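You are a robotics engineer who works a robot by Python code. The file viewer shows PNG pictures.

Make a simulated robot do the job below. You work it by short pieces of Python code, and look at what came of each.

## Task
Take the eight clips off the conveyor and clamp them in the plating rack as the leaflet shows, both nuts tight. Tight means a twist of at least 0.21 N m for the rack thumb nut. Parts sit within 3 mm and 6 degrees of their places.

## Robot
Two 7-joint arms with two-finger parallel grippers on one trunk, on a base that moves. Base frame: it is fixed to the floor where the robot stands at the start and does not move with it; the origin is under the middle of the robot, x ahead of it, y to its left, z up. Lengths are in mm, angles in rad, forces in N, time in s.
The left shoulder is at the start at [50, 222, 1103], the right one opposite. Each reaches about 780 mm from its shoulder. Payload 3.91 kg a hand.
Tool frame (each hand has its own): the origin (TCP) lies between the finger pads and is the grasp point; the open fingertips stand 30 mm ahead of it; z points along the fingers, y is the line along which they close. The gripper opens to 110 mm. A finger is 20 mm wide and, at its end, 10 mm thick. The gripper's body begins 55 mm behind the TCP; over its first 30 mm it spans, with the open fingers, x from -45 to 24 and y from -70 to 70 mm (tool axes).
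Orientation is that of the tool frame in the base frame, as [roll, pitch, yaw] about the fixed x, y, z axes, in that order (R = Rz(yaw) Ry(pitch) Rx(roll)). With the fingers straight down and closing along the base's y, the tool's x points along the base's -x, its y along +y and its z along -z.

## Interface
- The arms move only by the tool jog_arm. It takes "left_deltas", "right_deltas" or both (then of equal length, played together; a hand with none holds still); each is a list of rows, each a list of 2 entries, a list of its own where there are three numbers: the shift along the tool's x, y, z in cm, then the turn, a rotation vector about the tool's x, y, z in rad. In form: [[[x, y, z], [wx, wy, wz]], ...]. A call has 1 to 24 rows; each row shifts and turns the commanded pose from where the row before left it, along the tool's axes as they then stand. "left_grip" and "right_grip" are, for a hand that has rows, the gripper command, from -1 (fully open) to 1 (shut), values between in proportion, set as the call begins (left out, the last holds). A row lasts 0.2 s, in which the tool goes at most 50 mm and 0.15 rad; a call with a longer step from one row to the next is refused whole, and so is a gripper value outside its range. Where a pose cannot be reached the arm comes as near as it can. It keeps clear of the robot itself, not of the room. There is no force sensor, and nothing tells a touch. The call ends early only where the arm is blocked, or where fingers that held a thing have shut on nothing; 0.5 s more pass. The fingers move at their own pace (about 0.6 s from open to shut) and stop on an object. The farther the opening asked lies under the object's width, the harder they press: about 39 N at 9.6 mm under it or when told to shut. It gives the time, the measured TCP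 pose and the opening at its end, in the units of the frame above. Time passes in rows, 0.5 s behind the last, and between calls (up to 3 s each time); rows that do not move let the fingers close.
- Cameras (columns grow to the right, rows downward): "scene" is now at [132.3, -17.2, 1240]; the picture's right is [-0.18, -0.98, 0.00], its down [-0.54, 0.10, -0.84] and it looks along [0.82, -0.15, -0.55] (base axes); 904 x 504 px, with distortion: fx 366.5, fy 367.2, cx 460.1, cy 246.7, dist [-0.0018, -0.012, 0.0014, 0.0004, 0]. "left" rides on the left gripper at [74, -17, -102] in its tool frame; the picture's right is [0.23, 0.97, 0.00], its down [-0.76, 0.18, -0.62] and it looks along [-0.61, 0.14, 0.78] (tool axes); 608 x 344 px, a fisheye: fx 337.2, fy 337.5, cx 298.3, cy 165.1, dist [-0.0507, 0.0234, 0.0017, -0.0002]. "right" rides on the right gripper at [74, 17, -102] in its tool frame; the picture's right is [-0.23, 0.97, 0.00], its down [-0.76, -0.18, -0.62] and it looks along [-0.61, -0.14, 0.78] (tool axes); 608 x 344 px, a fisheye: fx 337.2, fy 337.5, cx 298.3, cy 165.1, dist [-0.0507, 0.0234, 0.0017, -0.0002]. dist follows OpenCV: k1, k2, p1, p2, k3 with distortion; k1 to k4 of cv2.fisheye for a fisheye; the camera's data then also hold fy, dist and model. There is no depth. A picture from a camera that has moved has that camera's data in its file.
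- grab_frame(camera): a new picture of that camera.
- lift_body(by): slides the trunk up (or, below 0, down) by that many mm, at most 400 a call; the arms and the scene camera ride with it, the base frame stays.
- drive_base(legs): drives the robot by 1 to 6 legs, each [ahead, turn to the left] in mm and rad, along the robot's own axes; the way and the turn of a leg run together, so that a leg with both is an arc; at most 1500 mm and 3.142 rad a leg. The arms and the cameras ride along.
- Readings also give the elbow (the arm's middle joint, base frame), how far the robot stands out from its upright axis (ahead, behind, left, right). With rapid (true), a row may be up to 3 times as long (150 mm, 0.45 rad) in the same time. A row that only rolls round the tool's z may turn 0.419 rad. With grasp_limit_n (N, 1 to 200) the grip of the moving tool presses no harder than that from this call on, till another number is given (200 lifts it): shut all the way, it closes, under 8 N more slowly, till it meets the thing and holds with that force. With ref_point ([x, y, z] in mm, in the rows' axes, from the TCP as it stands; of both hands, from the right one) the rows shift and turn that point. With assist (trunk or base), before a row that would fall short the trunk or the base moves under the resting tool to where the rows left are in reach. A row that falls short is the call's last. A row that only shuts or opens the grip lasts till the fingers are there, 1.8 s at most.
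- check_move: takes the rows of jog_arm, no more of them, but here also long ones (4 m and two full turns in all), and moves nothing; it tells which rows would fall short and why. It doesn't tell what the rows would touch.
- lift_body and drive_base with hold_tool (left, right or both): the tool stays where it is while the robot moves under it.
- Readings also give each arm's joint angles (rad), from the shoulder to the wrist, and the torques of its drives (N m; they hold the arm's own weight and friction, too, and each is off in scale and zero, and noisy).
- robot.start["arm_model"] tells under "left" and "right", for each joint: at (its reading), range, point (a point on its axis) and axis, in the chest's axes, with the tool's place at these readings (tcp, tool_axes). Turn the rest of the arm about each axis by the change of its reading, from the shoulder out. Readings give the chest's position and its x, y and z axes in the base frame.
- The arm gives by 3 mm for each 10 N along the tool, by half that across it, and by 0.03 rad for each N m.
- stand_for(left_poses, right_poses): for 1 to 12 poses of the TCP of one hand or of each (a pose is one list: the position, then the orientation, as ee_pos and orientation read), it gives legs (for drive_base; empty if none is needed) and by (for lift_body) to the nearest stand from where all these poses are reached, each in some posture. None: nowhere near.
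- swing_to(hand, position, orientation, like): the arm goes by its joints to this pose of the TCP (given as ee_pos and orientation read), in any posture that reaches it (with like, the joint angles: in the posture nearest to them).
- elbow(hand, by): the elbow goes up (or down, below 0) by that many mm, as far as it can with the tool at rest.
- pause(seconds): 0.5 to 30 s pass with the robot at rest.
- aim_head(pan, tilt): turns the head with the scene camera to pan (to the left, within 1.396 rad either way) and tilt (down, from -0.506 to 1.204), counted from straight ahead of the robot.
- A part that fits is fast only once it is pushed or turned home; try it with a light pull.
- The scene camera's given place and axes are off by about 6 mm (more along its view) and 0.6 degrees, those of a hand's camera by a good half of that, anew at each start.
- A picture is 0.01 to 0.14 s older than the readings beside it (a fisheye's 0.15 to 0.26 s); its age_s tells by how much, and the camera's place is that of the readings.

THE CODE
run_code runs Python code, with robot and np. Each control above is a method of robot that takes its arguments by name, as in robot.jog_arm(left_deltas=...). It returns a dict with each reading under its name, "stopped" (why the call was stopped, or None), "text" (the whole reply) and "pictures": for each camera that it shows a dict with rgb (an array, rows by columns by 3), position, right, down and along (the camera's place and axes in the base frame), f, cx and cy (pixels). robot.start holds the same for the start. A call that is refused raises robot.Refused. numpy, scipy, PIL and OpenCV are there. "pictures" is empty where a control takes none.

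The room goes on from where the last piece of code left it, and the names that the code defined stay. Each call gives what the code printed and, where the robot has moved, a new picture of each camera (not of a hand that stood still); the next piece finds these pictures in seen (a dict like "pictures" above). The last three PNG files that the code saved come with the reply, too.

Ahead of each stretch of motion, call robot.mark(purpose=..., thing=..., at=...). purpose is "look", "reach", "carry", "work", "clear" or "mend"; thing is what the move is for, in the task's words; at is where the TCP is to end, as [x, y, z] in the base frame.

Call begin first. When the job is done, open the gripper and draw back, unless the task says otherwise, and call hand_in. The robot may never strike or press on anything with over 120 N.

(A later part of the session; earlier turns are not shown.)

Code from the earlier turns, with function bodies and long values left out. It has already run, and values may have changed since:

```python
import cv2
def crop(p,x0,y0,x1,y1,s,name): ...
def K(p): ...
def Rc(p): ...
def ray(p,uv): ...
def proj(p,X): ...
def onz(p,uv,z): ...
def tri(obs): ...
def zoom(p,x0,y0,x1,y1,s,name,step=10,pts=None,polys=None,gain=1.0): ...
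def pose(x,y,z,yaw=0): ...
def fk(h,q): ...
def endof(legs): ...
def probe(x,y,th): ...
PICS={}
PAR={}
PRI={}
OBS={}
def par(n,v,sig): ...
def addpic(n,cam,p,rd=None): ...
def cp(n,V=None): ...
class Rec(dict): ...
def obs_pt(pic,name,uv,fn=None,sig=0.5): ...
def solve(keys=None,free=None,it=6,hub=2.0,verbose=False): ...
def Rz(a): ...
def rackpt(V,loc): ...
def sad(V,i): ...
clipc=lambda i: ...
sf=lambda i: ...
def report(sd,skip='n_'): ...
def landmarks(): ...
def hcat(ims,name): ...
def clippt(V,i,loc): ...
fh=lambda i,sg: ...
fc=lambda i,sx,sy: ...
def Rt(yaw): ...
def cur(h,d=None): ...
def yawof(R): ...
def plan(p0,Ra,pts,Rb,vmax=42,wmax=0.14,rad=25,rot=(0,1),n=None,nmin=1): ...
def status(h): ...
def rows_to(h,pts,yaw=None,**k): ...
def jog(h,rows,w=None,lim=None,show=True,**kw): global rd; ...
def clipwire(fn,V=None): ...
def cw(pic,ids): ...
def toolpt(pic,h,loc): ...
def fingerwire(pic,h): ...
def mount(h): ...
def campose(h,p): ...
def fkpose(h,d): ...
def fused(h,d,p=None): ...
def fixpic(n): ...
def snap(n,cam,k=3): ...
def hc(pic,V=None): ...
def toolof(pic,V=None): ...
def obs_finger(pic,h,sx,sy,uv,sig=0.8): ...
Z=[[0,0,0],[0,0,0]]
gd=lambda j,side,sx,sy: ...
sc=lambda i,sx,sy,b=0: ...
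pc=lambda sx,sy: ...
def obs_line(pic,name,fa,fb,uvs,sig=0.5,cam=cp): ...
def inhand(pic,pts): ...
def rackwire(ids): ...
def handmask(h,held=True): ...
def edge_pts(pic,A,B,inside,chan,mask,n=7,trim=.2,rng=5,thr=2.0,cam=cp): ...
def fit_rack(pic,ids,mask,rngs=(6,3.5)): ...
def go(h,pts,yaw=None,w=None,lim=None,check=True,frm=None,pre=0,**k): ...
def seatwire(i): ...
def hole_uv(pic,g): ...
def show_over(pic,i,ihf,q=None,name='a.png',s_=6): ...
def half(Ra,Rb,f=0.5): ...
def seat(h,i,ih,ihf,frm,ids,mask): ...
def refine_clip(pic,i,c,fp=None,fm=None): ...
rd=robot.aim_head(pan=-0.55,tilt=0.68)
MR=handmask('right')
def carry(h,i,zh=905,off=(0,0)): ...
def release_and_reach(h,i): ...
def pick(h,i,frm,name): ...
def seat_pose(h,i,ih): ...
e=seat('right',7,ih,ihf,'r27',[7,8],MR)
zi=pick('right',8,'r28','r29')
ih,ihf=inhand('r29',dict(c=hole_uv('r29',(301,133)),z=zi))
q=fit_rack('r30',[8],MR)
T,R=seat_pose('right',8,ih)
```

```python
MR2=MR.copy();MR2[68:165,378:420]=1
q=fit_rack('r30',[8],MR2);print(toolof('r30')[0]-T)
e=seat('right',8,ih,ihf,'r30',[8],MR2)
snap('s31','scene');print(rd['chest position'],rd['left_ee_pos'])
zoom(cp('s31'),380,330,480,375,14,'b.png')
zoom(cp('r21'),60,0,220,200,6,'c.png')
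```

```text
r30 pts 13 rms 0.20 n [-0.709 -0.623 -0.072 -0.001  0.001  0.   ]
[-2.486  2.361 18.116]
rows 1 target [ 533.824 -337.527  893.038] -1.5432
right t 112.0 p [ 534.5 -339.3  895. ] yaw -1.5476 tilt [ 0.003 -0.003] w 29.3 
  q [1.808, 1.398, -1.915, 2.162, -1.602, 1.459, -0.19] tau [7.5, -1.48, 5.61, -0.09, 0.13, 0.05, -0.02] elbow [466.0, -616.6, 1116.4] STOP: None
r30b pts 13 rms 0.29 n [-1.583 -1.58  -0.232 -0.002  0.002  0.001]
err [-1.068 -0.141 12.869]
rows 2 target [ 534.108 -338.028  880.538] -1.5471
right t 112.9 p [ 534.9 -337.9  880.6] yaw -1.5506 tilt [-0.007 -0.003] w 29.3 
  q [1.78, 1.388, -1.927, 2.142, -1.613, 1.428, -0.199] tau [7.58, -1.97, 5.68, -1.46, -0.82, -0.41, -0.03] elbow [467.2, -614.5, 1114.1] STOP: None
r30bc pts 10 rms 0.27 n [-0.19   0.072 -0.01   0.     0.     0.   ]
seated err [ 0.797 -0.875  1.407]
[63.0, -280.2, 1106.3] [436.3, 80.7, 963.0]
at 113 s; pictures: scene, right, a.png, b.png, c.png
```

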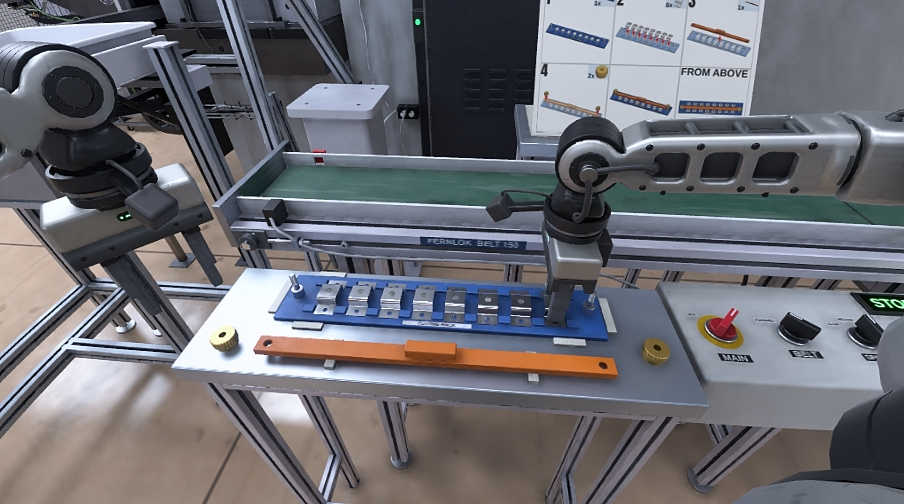

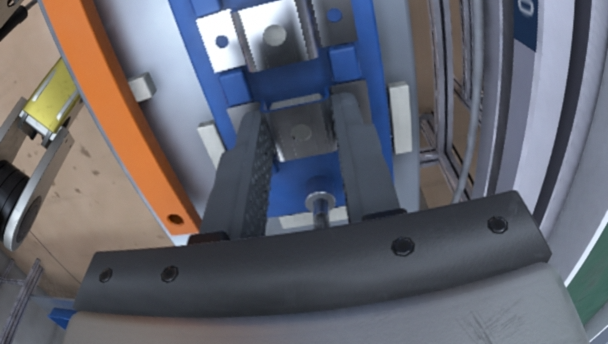

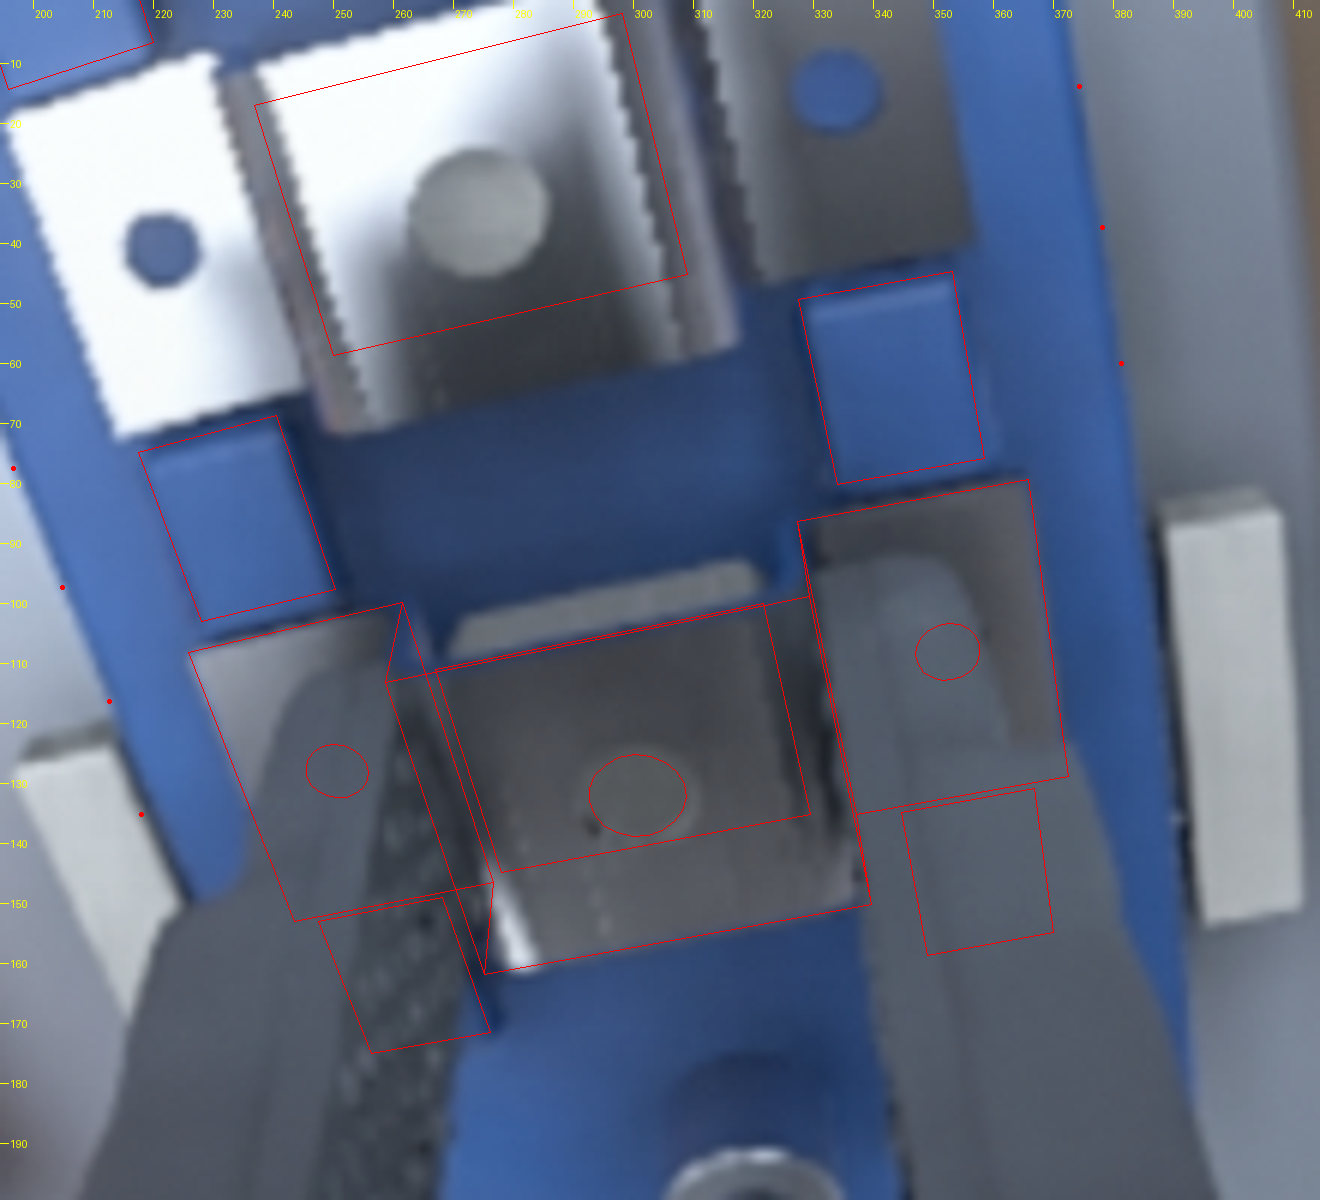

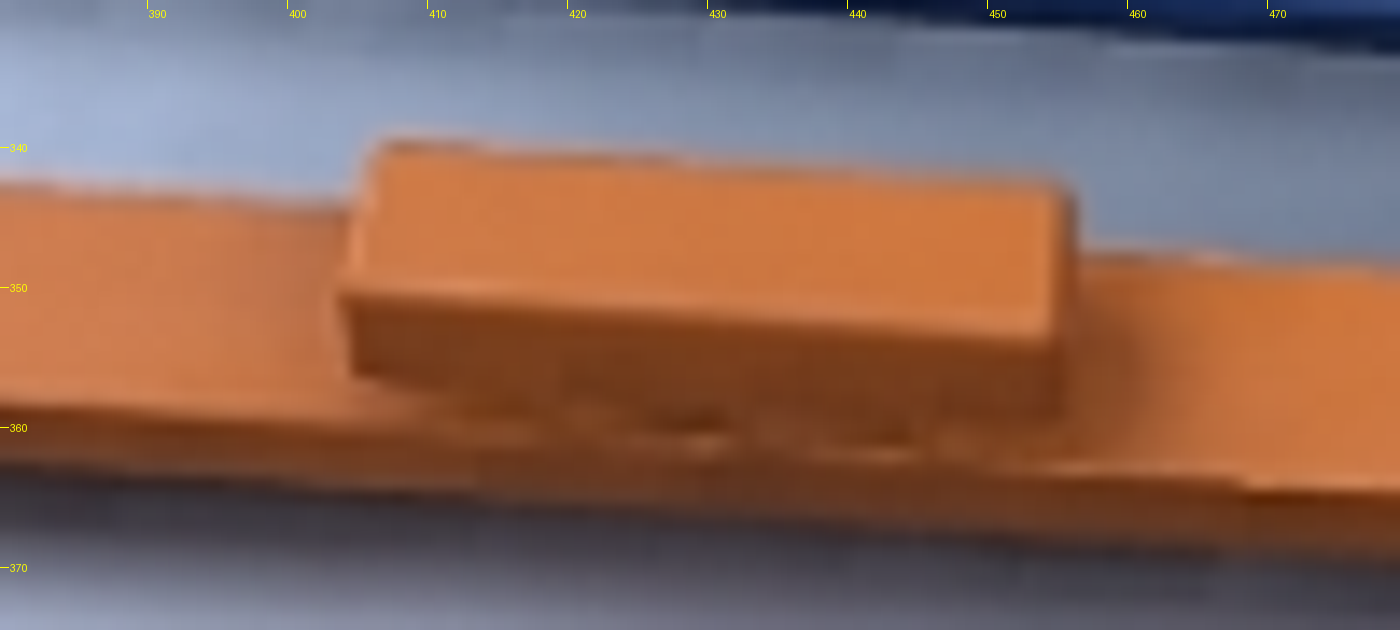

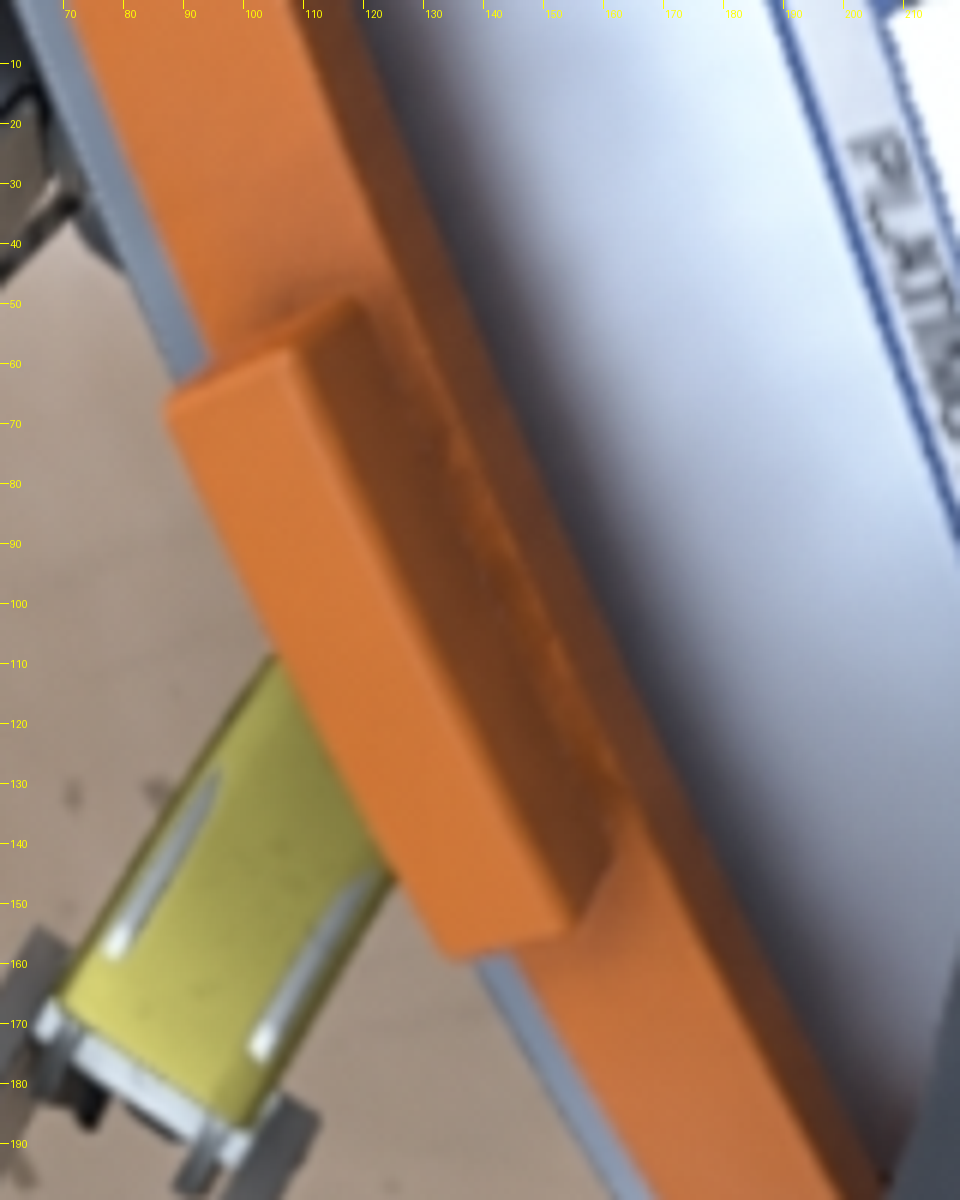

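```python
# bar: x,y,top z,yaw ; dims: half w, half len, thickness, hole offset, handle half w, half len, height
hl,hr=PAR['holeL'],PAR['holeR']
par('bar',[*((hl+hr)/2),np.arctan2(hr[0]-hl[0],hl[1]-hr[1])],[5,5,5,.02]);par('bd',[12,212,9,200,8,30,15],3)
def barpt(V,loc): k=V['bar']; return np.array(loc,float)@Rz(k[3]).T+k[:3]
OBS[('x','barholes')]=lambda V:np.r_[barpt(V,[0,V['bd'][3],0])-V['holeL'],barpt(V,[0,-V['bd'][3],0])-V['holeR']]/0.05
hd=lambda sx,sy:(lambda V:barpt(V,[sx*V['bd'][4],sy*V['bd'][5],V['bd'][6]]))
bc=lambda sx,sy,b=0:(lambda V:barpt(V,[sx*V['bd'][0],sy*V['bd'][1],-b*V['bd'][2]]))
for pic,sx,sy,uv in [('s31',1,1,(406,339.2)),('s31',1,-1,(456.2,342.2)),('s31',-1,1,(403.4,350.4)),('s31',-1,-1,(455.5,353.8)),('r21',-1,1,(86,66)),('r21',1,1,(109,56.3)),('r21',-1,-1,(134.3,160.3)),('r21',1,-1,(154.5,155.3))]: obs_pt(pic,f'hd{sx}{sy}',uv,hd(sx,sy),.7)
obs_line('r21','b-x',bc(-1,-1),bc(-1,1),[(73.5,5),(92.5,55),(147,163),(167.5,197)],.7);obs_line('r21','b+x',bc(1,-1),bc(1,1),[(109.3,5),(122.5,40),(173,150),(197,195)],.7);obs_line('r21','b+xb',bc(1,-1,1),bc(1,1,1),[(118.5,5),(139.5,55),(184,150)],1)
obs_line('s31','b+x',bc(1,-1),bc(1,1),[(385,343),(475,348.7)]);obs_line('s31','b-x',bc(-1,-1),bc(-1,1),[(385,358.5),(475,364.4)]);obs_line('s31','b-xb',bc(-1,-1,1),bc(-1,1,1),[(385,363),(475,369)],.8)
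for sx,sy,uv in [(1,1,(260.3,333.3)),(-1,1,(251.8,347.7)),(1,-1,(614.3,356)),(-1,-1,(618,372.3))]: obs_pt('s19',f'bc{sx}{sy}',uv,bc(sx,sy),.6)
par('stud',[200,26,4],[2,4,2])  # offset, top above saddle top, collar top above saddle top
st=lambda sg,k=1:(lambda V:rackpt(V,[0,sg*V['stud'][0],V['stud'][k]]))
for pic,sg,k,uv in [('l16',1,1,(336.3,22)),('l16b',1,1,(340.8,28.6)),('l16bc',1,1,(344.8,39.7)),('l16bc',1,2,(336.3,20)),('l17',1,1,(141.7,65.6)),('l17',1,2,(156.8,50.6)),('r30',-1,2,(325.2,183.5)),('s19',1,1,(291,273.6)),('s28',-1,1,(593.2,290.7)),('s28',-1,2,(589,303.2)),('l0',1,1,(163.3,25))]: obs_pt(pic,f'st{sg}{k}',uv,st(sg,k),.6)
obs_pt('l17','pc11',(144,92.5),pc(1,1),.6);obs_pt('l17','pc-11',(223,29.5),pc(-1,1),.8);obs_pt('s28','s8',(553.4,303),sf(8))
for n in PICS:
    if PICS[n][0]!='scene' and PRI['n_'+n][1][0]<.4: PRI['n_'+n]=(np.zeros(6),np.array([.45,.45,.45,.0012,.0012,.0012]))
    if PICS[n][0]=='scene': PRI['n_'+n]=(np.zeros(6),np.array([.5,.5,.5,.0013,.0013,.0013]))
sd=solve(it=3)
for n in ('bar','bd','stud','rack','rk','nutL','nutR','m_left','m_right','m_scene'): print(n,PAR[n],sd[n])
print({k:np.round(f(PAR),1).tolist() for k,f in OBS.items() if abs(f(PAR)).max()>2.2})
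hcat([zoom(cp('r30'),150,165,230,235,9,None),zoom(cp('r30'),290,160,370,230,9,None,gain=1.3)],'a.png')
```

```text
bar [ 442.568 -186.982  855.689    0.028] [0.273 0.26  0.576 0.001]
bd [ 10.604 214.243   9.808 200.334   7.573  29.652  13.179] [0.147 0.451 0.647 0.256 0.208 0.19  0.335]
stud [200.391  29.304   3.296] [0.251 0.491 0.496]
rack [ 530.367 -184.335  856.284    0.026   44.05 ] [0.192 0.191 0.539 0.001 0.047]
rk [ 12.202   9.284   9.704  24.486   5.464   7.35    3.676  41.575 219.949] [0.05  0.065 0.251 0.125 0.109 0.112 0.338 0.113 0.33 ]
nutL [441.324  75.014 857.328] [0.395 0.368 0.734]
nutR [ 478.838 -456.36   857.259] [0.529 0.506 0.733]
m_left [-4.347  0.067 -2.143  0.006 -0.    -0.003] [0.302 0.385 0.476 0.002 0.001 0.001]
m_right [-0.908 -1.335 -2.468 -0.005  0.001  0.006] [0.326 0.38  0.483 0.001 0.001 0.001]
m_scene [ 0.69  -0.396  8.399  0.007  0.005  0.007] [0.574 0.794 0.503 0.001 0.001 0.001]
{('l7', 'E3-x'): [-0.7, 2.4, -0.8, -0.9], ('l13', 'E1-x'): [2.2, -0.1], ('r21', 'hd1-1'): [2.3, -0.0], ('l17', 'st11'): [-0.4, -6.0], ('l17', 'st12'): [-0.6, -4.4], ('l17', 'pc11'): [-4.0, -3.8], ('l17', 'pc-11'): [0.2, 2.4]}
at 113 s; pictures: a.png
```

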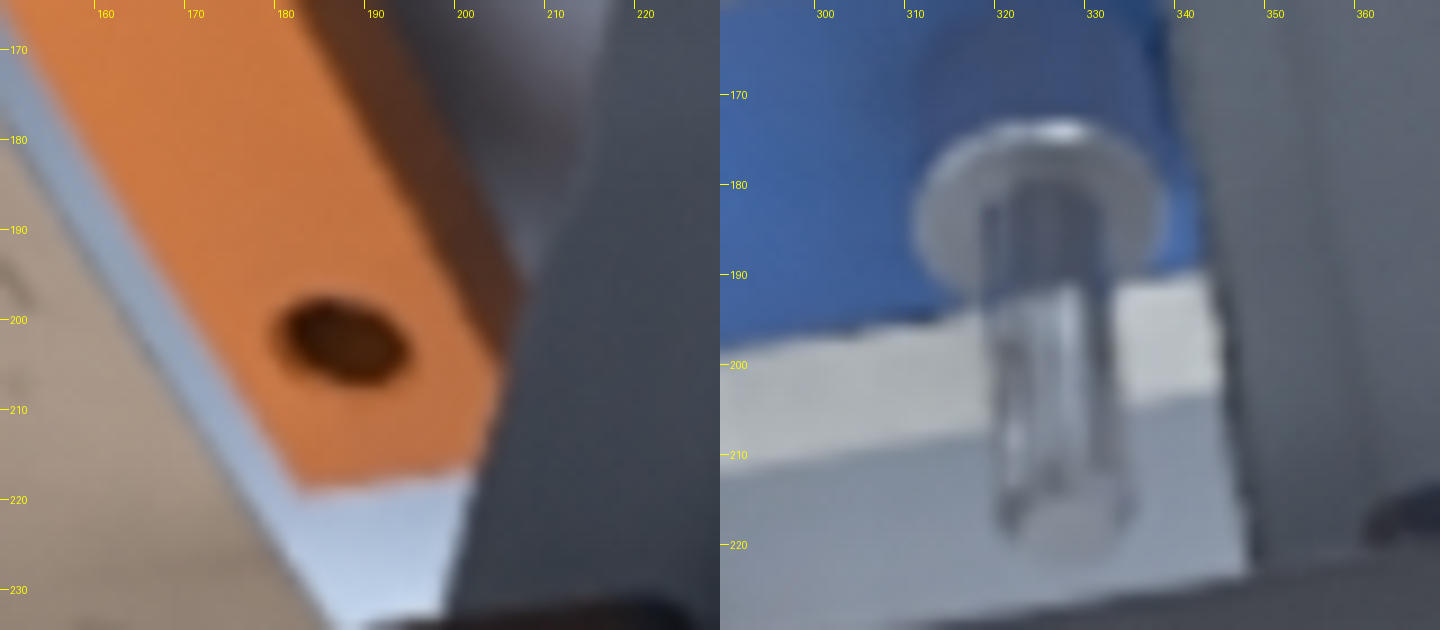

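```python
def shift(a,b,box):
    x0,y0,x1,y1=box;g=lambda n:cv2.cvtColor(PICS[n][1]['rgb'],cv2.COLOR_RGB2GRAY).astype(np.float32)
    W=np.array([[1,0,x0],[0,1,y0]],np.float32)
    try: cc,W=cv2.findTransformECC(g(a)[y0:y1,x0:x1].copy(),g(b),W,cv2.MOTION_TRANSLATION,(3,100,1e-6),None,3)
    except Exception as ex: return None
    return W[:,2]-[x0,y0]
for b in ('s8','s11','s14','s17'): print(b,'rackL',shift('s2',b,(272,272,298,304)),'barL',shift('s2',b,(230,320,270,345)),'rackR',shift('s2',b,(480,290,572,328)),'barR',shift('s2',b,(550,350,595,380)))
for b in ('s19','s22','s25','s28'): print(b,'rackL',shift('s18',b,(286,280,360,314)),'barL',shift('s18',b,(245,330,290,358)),'rackR',shift('s18',b,(542,293,596,328)),'barR',shift('s18',b,(580,350,625,380)))
snap('l31','left')
def circ(c,r_,n=32): t=np.linspace(0,2*np.pi,n);return np.array(c)+np.c_[r_*np.cos(t),r_*np.sin(t),0*t]
def studwire(sg): return [circ(st(sg,1)(PAR),4),circ(st(sg,2)(PAR),8),np.array([rackpt(PAR,[a*PAR['rk'][7],sg*b,-PAR['rk'][2]]) for a,b in ((1,190),(1,220),(0,220),(-1,220),(-1,190))])]
hcat([zoom(cp(n),90,0,340,110,3.5,None,polys=[proj(cp(n),o) for o in studwire(1)+[circ(PAR['nutL'],15),circ(PAR['nutL'],4)]]) for n in ('l17','l31')],'a.png')
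print(PAR['n_l17'],toolof('l17'),toolof('l31'))
```

```text
s8 rackL [-0.208 -0.429] barL [-0.209 -0.233] rackR [-0.009 -0.347] barR [ 0.158 -0.376]
s11 rackL [-0.116 -0.396] barL [-0.243 -0.312] rackR [-0.076 -0.405] barR [ 0.138 -0.413]
s14 rackL [ 0.171 -0.057] barL [ 0.002 -0.049] rackR [-0.011 -0.07 ] barR [ 0.124 -0.057]
s17 rackL [-0.62  -0.241] barL [-0.031  0.021] rackR [-0.078 -0.079] barR [-0.027 -0.073]
s19 rackL [-0.039  0.18 ] barL [-0.161  0.207] rackR [-0.124  0.163] barR [-0.263  0.105]
s22 rackL [-0.014  0.254] barL [-0.046  0.312] rackR [-0.068  0.301] barR [-0.163  0.267]
s25 rackL [-0.026 -0.063] barL [-0.044  0.005] rackR [0.012 0.012] barR [ 0.025 -0.005]
s28 rackL [-0.032 -0.146] barL [-0.128 -0.08 ] rackR [ 0.107 -0.091] barR [ 0.094 -0.096]
[-0.833 -0.649 -0.615 -0.001  0.002 -0.001] (array([441.338,  74.931, 964.417]), array([[-0.664, -0.748,  0.004],
       [-0.748,  0.664, -0.005],
       [ 0.001, -0.007, -1.   ]])) (array([436.822,  80.361, 964.405]), array([[-0.653, -0.757,  0.003],
       [-0.757,  0.653, -0.004],
       [ 0.001, -0.005, -1.   ]]))
at 113 s; pictures: a.png
```

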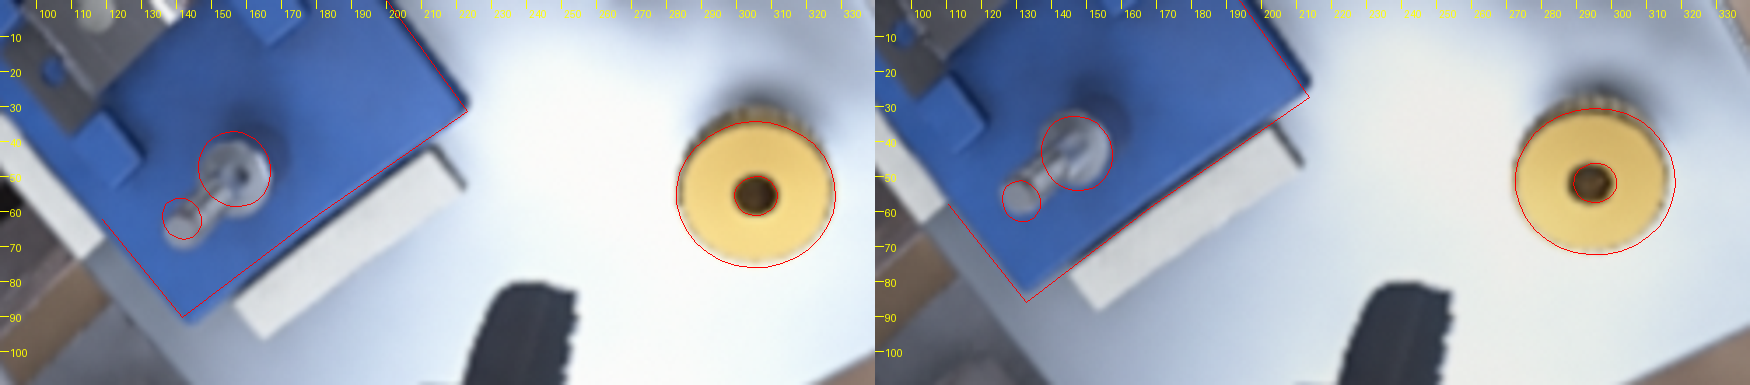

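```python
for k in [k for k in OBS if k[0]=='l17']: del OBS[k]
obs_pt('r30','holeR',(187.5,202.4),sig=.7);obs_pt('r30','st-11',(328,217.8),st(-1,1),.7)
p,R=fused('right',rd);b=PAR['bar']
robot.mark(purpose="clear",thing="clip",at=p.tolist())
jog('right',[Z],w=42,show=False)
robot.mark(purpose="reach",thing="clamp bar",at=[b[0],b[1],888])
go('right',[[p[0],p[1],945],[b[0],b[1],945],[b[0],b[1],910]],b[3]-np.pi/2,rad=40)
rd=robot.pause(seconds=0.5);status('right')
snap('r32','right');snap('s32','scene')
def barwire(fn,V=None):
    w,L,t,ho,a,b_,hh=PAR['bd'];ys=np.linspace(-L,L,30)
    o=[np.r_[np.c_[w+0*ys,ys,0*ys],np.c_[-w+0*ys,-ys,0*ys],[[w,-L,0]]],[[a,b_,hh],[a,-b_,hh],[-a,-b_,hh],[-a,b_,hh],[a,b_,hh]],circ([0,ho,0],5),circ([0,-ho,0],5)]
    return [fn(np.array(x,float)) for x in o]
zoom(cp('r32'),180,0,520,230,5,'a.png',polys=[proj(cp('r32'),o) for o in barwire(lambda X:barpt(PAR,X))],gain=1.1)
zoom(cp('s32'),270,265,620,345,5,'b.png',gain=1.1)
```

```text
rows 8 target [ 442.568 -186.982  910.   ] -1.5432
right t 115.4 p [ 442.9 -187.1  911.7] yaw -1.5426 tilt [-0.004 -0.   ] w 42.4 
  q [1.777, 0.812, -1.819, 2.136, -1.499, 1.412, 0.346] tau [10.26, -0.7, 5.35, -0.31, 0.0, -0.15, 0.0] elbow [528.8, -461.5, 1145.5] STOP: None
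right t 115.9 p [ 442.9 -187.1  911.9] yaw -1.5396 tilt [-0.005 -0.001] w 42.4 
  q [1.777, 0.812, -1.819, 2.138, -1.499, 1.41, 0.346] tau [11.17, -0.18, 5.4, -0.33, 0.09, -0.01, -0.02] elbow [528.8, -461.5, 1145.5] STOP: None
at 116 s; pictures: scene, right, a.png, b.png
```

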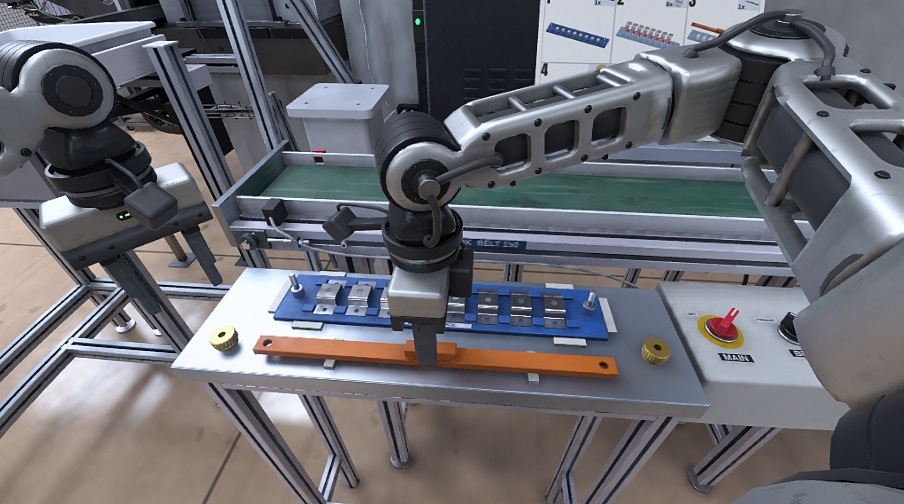

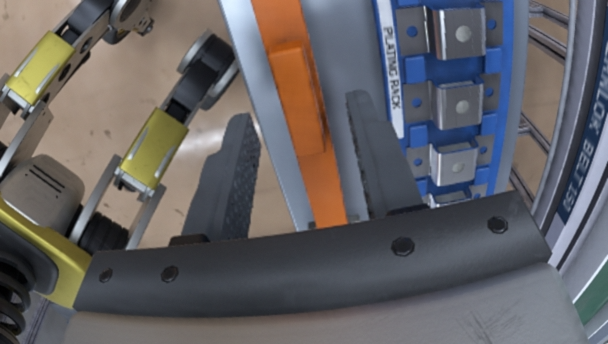

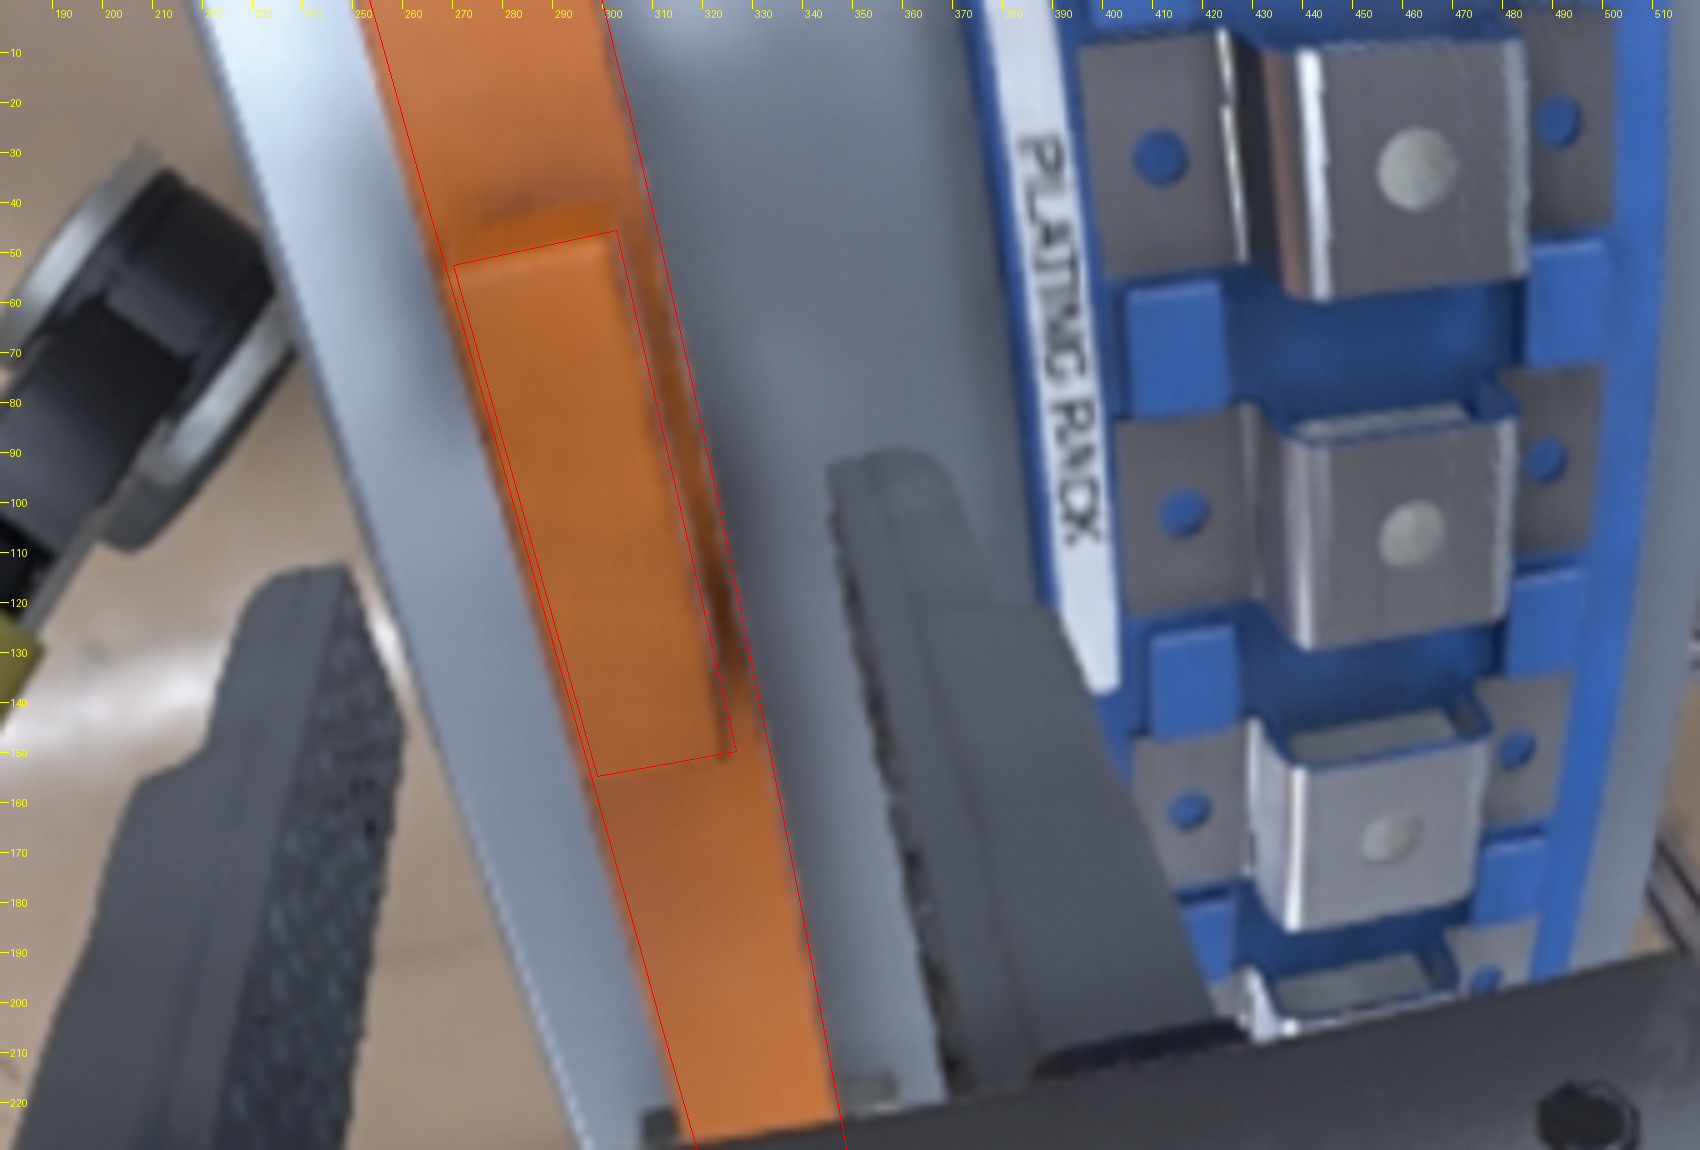

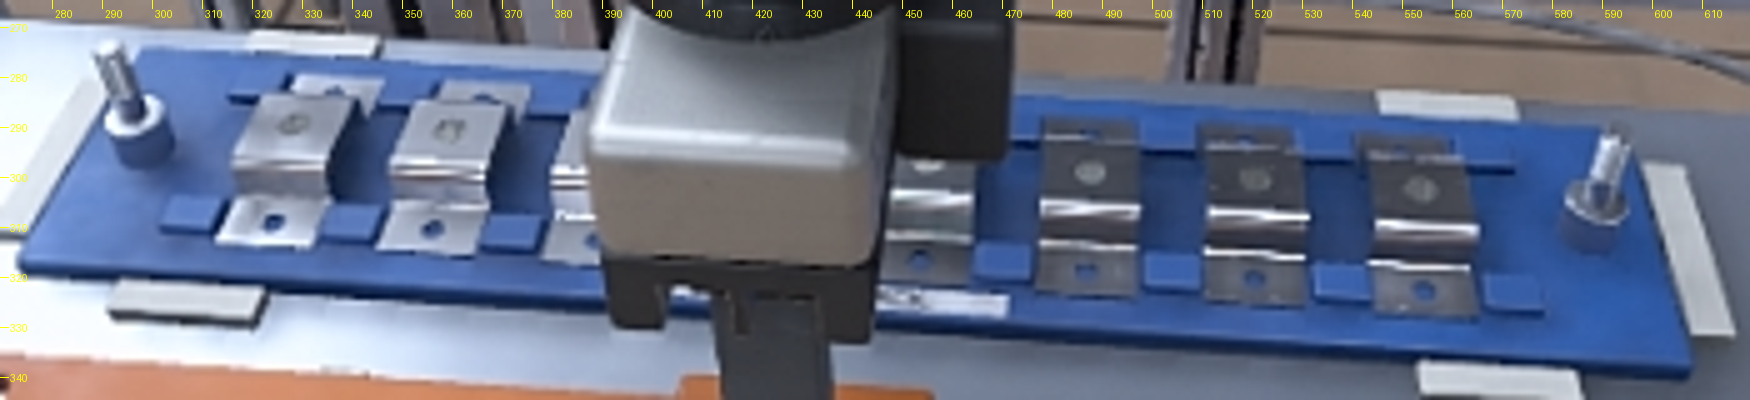

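```python
b=PAR['bar'].copy();p,Ra=toolof('r32');print(p,Ra)
robot.mark(purpose="reach",thing="clamp bar",at=[b[0],b[1],888])
go('right',[[b[0]-0.5,b[1],b[2]+32.3]],half(Ra,Rt(b[3]-np.pi/2)),frm='r32',vmax=13)
jog('right',[Z],w=0,lim=45)
snap('r33','right');snap('s33','scene');pg,Rg=toolof('r33');print(pg,Rg)
assert 12<rd['right_width']<17
k=PAR['rack'];tgt=np.r_[k[:2]+(pg-b[:3])[:2]*[0,1],pg[2]+48]
robot.mark(purpose="carry",thing="clamp bar",at=[tgt[0],tgt[1],pg[2]+15])
go('right',[[pg[0],pg[1],pg[2]+60],[tgt[0]-10,tgt[1],pg[2]+58],tgt],Rz(k[3]-b[3])@Rg,frm='r33',vmax=25,rad=30)
rd=robot.pause(seconds=0.5);status('right')
snap('r34','right');snap('s34','scene');snap('l34','left')
zoom(cp('l34'),60,0,230,120,8,'a.png')
hcat([zoom(cp('s34'),265,250,335,305,12,None),zoom(cp('s34'),560,265,630,320,12,None)],'b.png')
```

```text
[ 442.713 -187.846  911.968] [[-0.03   1.    -0.005]
 [ 1.     0.03  -0.   ]
 [-0.    -0.005 -1.   ]]
rows 2 target [ 442.068 -186.982  887.989] -1.5421
right t 116.7 p [ 441.3 -187.1  885.2] yaw -1.5406 tilt [0.007 0.001] w 42.4 
  q [1.74, 0.794, -1.878, 2.142, -1.576, 1.353, 0.372] tau [10.29, -1.03, 5.27, -0.16, 0.02, -0.11, 0.05] elbow [529.3, -454.3, 1139.6] STOP: None
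right t 117.4 p [ 441.2 -187.   885.3] yaw -1.5406 tilt [0.006 0.002] w 21.5 
  q [1.74, 0.794, -1.876, 2.142, -1.574, 1.353, 0.372] tau [10.3, -0.07, 5.3, -0.07, 0.14, -0.02, -0.05] elbow [529.3, -454.3, 1139.6] STOP: None
[ 440.861 -187.713  885.838] [[-0.031  1.     0.004]
 [ 1.     0.031  0.001]
 [ 0.001  0.004 -1.   ]]
Traceback (most recent call last):
  File "code50", line 7, in <module>
    assert 12<rd['right_width']<17
           ^^^^^^^^^^^^^^^^^^^^^^^
AssertionError
at 117 s; pictures: scene, right
```

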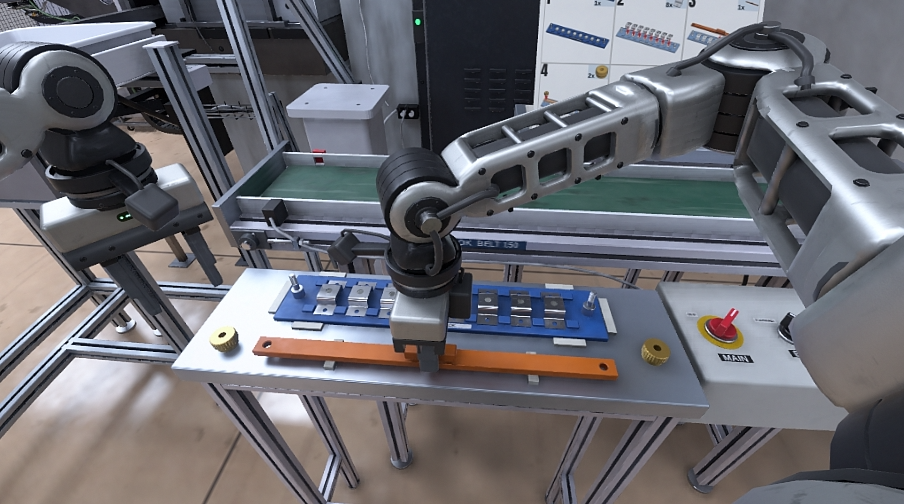

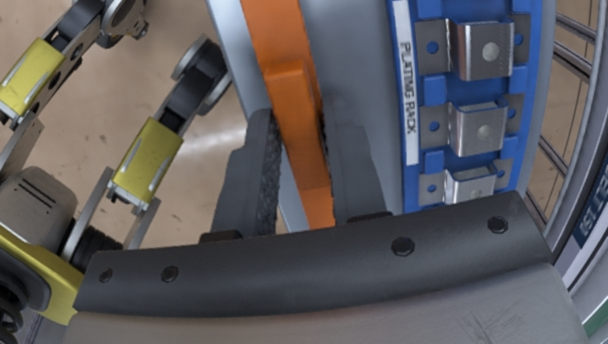

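```python
robot.mark(purpose="mend",thing="clamp bar",at=[441,-187,889])
jog('right',[Z,[[0,0,-0.35],[0,0,0]]],w=28)
jog('right',[Z],w=0,lim=45)
snap('r33','right');snap('s33','scene');pg,Rg=toolof('r33');print(pg,Rg)
zoom(cp('r33'),200,0,420,230,5,'a.png',polys=[proj(cp('r33'),o) for o in barwire(lambda X:barpt(PAR,X))],gain=1.1)
hcat([zoom(cp('s33'),245,325,295,365,14,None,pts=proj(cp('s33'),landmarks())),zoom(cp('s33'),575,345,625,385,14,None,pts=proj(cp('s33'),landmarks()))],'b.png')
print(shift('s32','s33',(245,330,290,358)),shift('s32','s33',(286,270,310,300)),shift('s32','s33',(580,350,625,382)),shift('s32','s33',(570,290,600,320)))
```

```text
right t 118.5 p [ 440.2 -187.9  889. ] yaw -1.5406 tilt [0.006 0.001] w 28.7 
  q [1.745, 0.796, -1.871, 2.143, -1.566, 1.36, 0.372] tau [11.26, -0.1, 5.64, 0.12, 0.15, 0.07, -0.03] elbow [530.3, -457.3, 1140.7] STOP: None
right t 119.1 p [ 441.1 -187.8  888.9] yaw -1.5406 tilt [0.006 0.001] w 15.8 
  q [1.747, 0.796, -1.871, 2.143, -1.564, 1.36, 0.37] tau [10.5, -0.84, 5.34, -0.16, 0.15, -0.06, -0.02] elbow [530.3, -457.3, 1140.7] STOP: None
[ 441.222 -187.837  889.076] [[-0.031  1.     0.005]
 [ 1.     0.031  0.001]
 [ 0.     0.005 -1.   ]]
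[-0.174  1.459] [0.223 0.561] [-0.122  1.677] [-0.338  0.505]
at 119 s; pictures: scene, right, a.png, b.png
```

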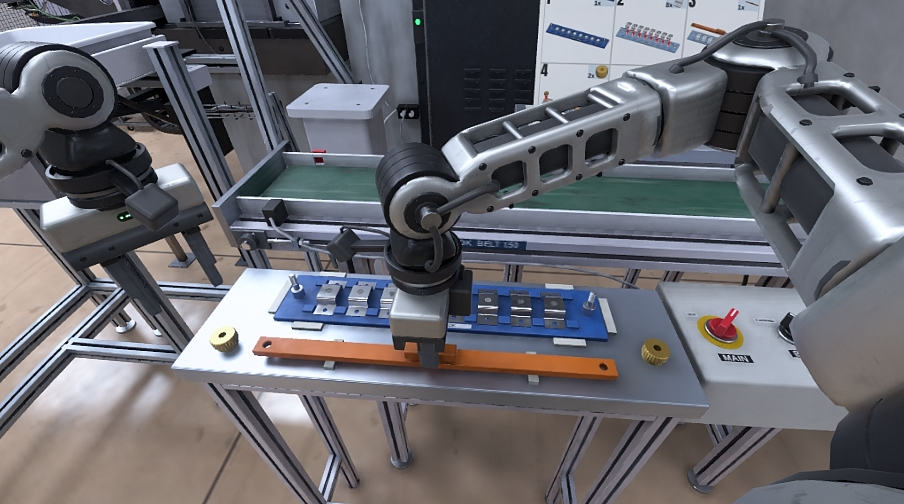

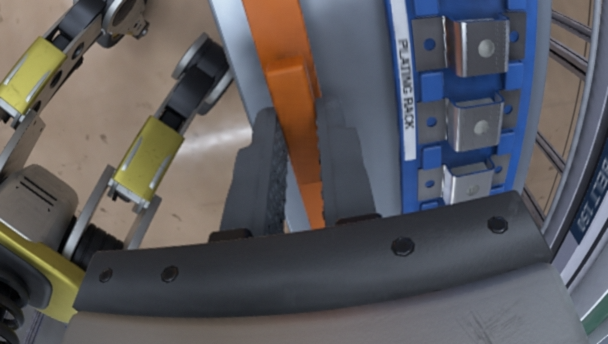

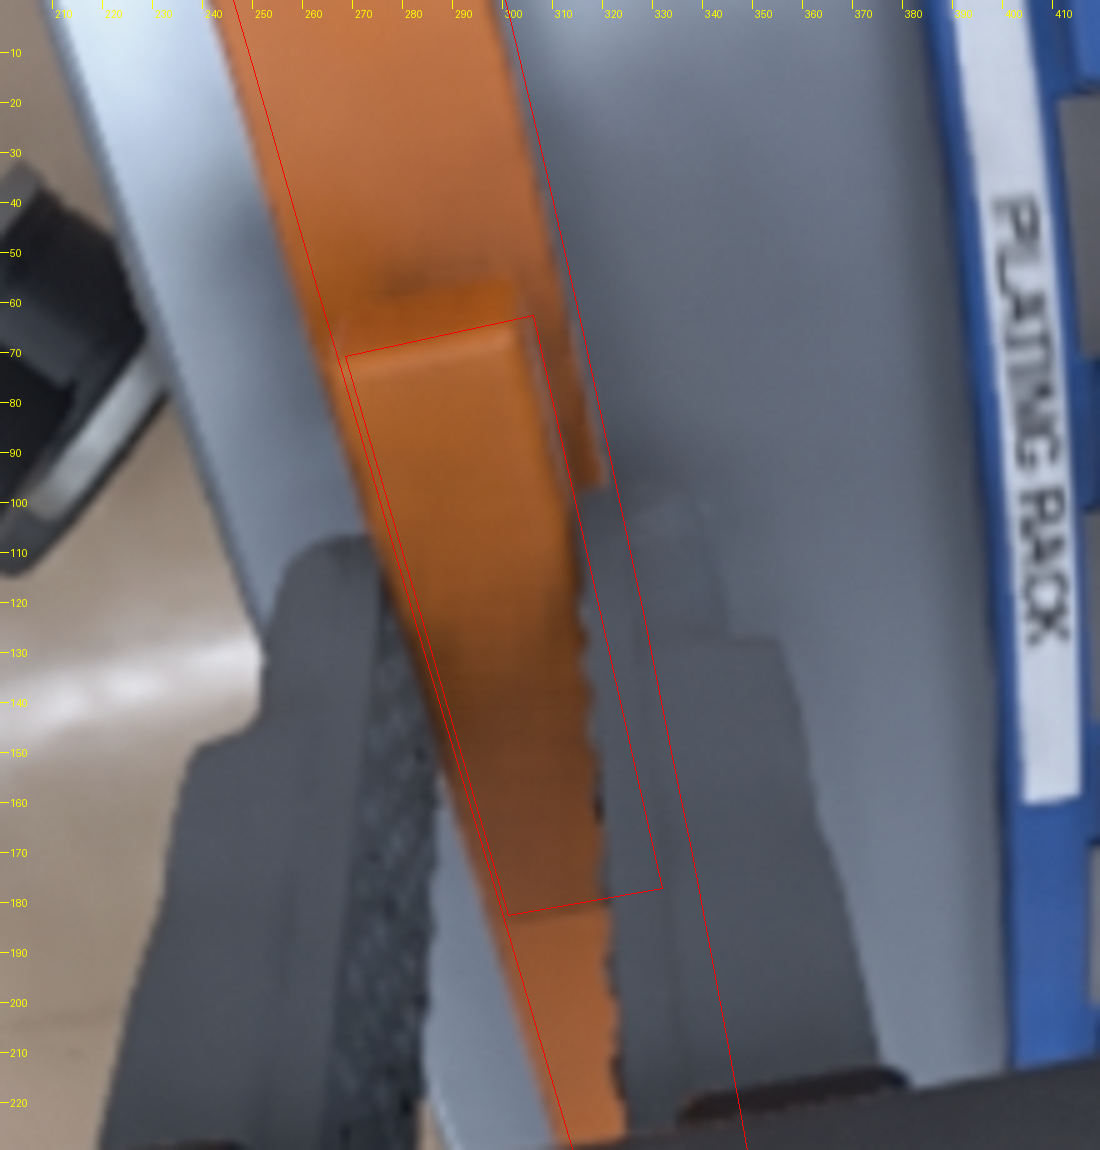

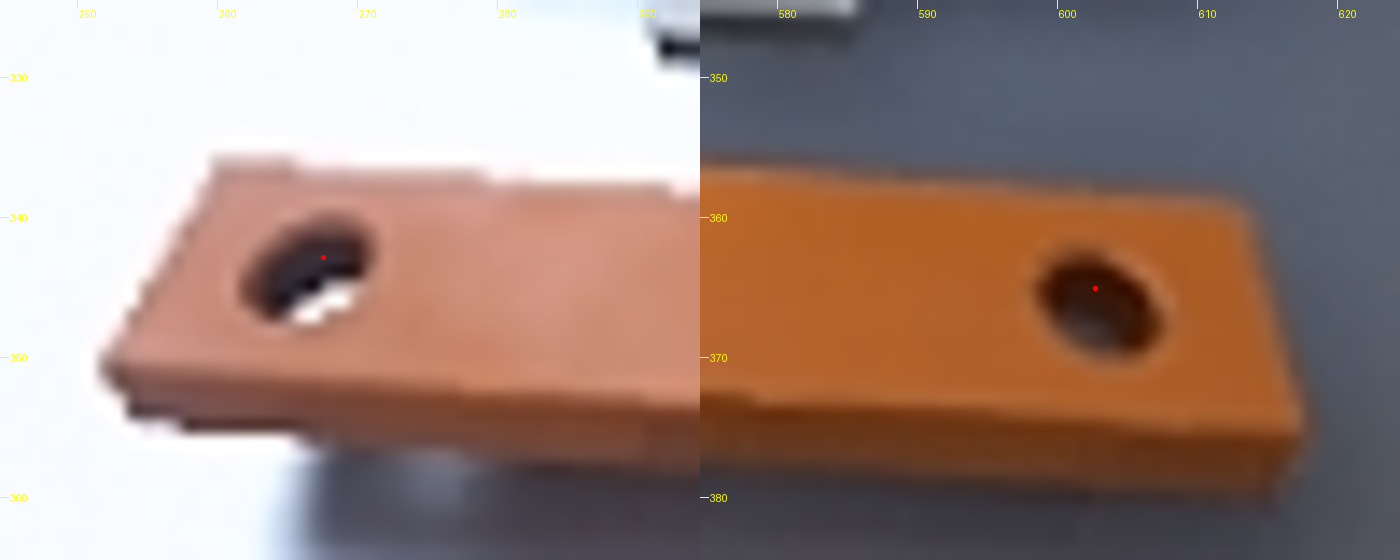

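```python
k=PAR['rack'];tgt=np.r_[k[:2]+(pg-b[:3])[:2]*[0,1],pg[2]+48]
robot.mark(purpose="carry",thing="clamp bar",at=[tgt[0],tgt[1],pg[2]+15])
go('right',[[pg[0],pg[1],pg[2]+62],[tgt[0]-10,tgt[1],pg[2]+59],tgt],Rz(k[3]-b[3])@Rg,frm='r33',vmax=25,rad=30)
rd=robot.pause(seconds=0.5);status('right')
snap('r34','right');snap('s34','scene');snap('l34','left')
zoom(cp('l34'),60,0,230,120,8,'a.png')
hcat([zoom(cp('s34'),265,250,335,305,12,None),zoom(cp('s34'),560,265,630,320,12,None)],'b.png')
```

```text
rows 8 target [ 530.367 -185.19   937.076] -1.5417
right t 121.2 p [ 526.9 -184.4  936.5] yaw -1.5406 tilt [0.006 0.002] w 15.8 
  q [1.826, 0.852, -1.824, 1.88, -1.433, 1.463, 0.042] tau [12.88, -1.36, 6.67, -1.17, -0.03, 0.04, -0.04] elbow [526.3, -475.1, 1153.9] STOP: None
right t 121.7 p [ 527.1 -184.4  936.3] yaw -1.5406 tilt [0.006 0.001] w 15.8 
  q [1.824, 0.852, -1.824, 1.88, -1.435, 1.463, 0.042] tau [12.47, -0.92, 6.62, -0.96, 0.07, -0.03, 0.01] elbow [526.3, -475.1, 1153.9] STOP: None
at 122 s; pictures: scene, right, a.png, b.png
```

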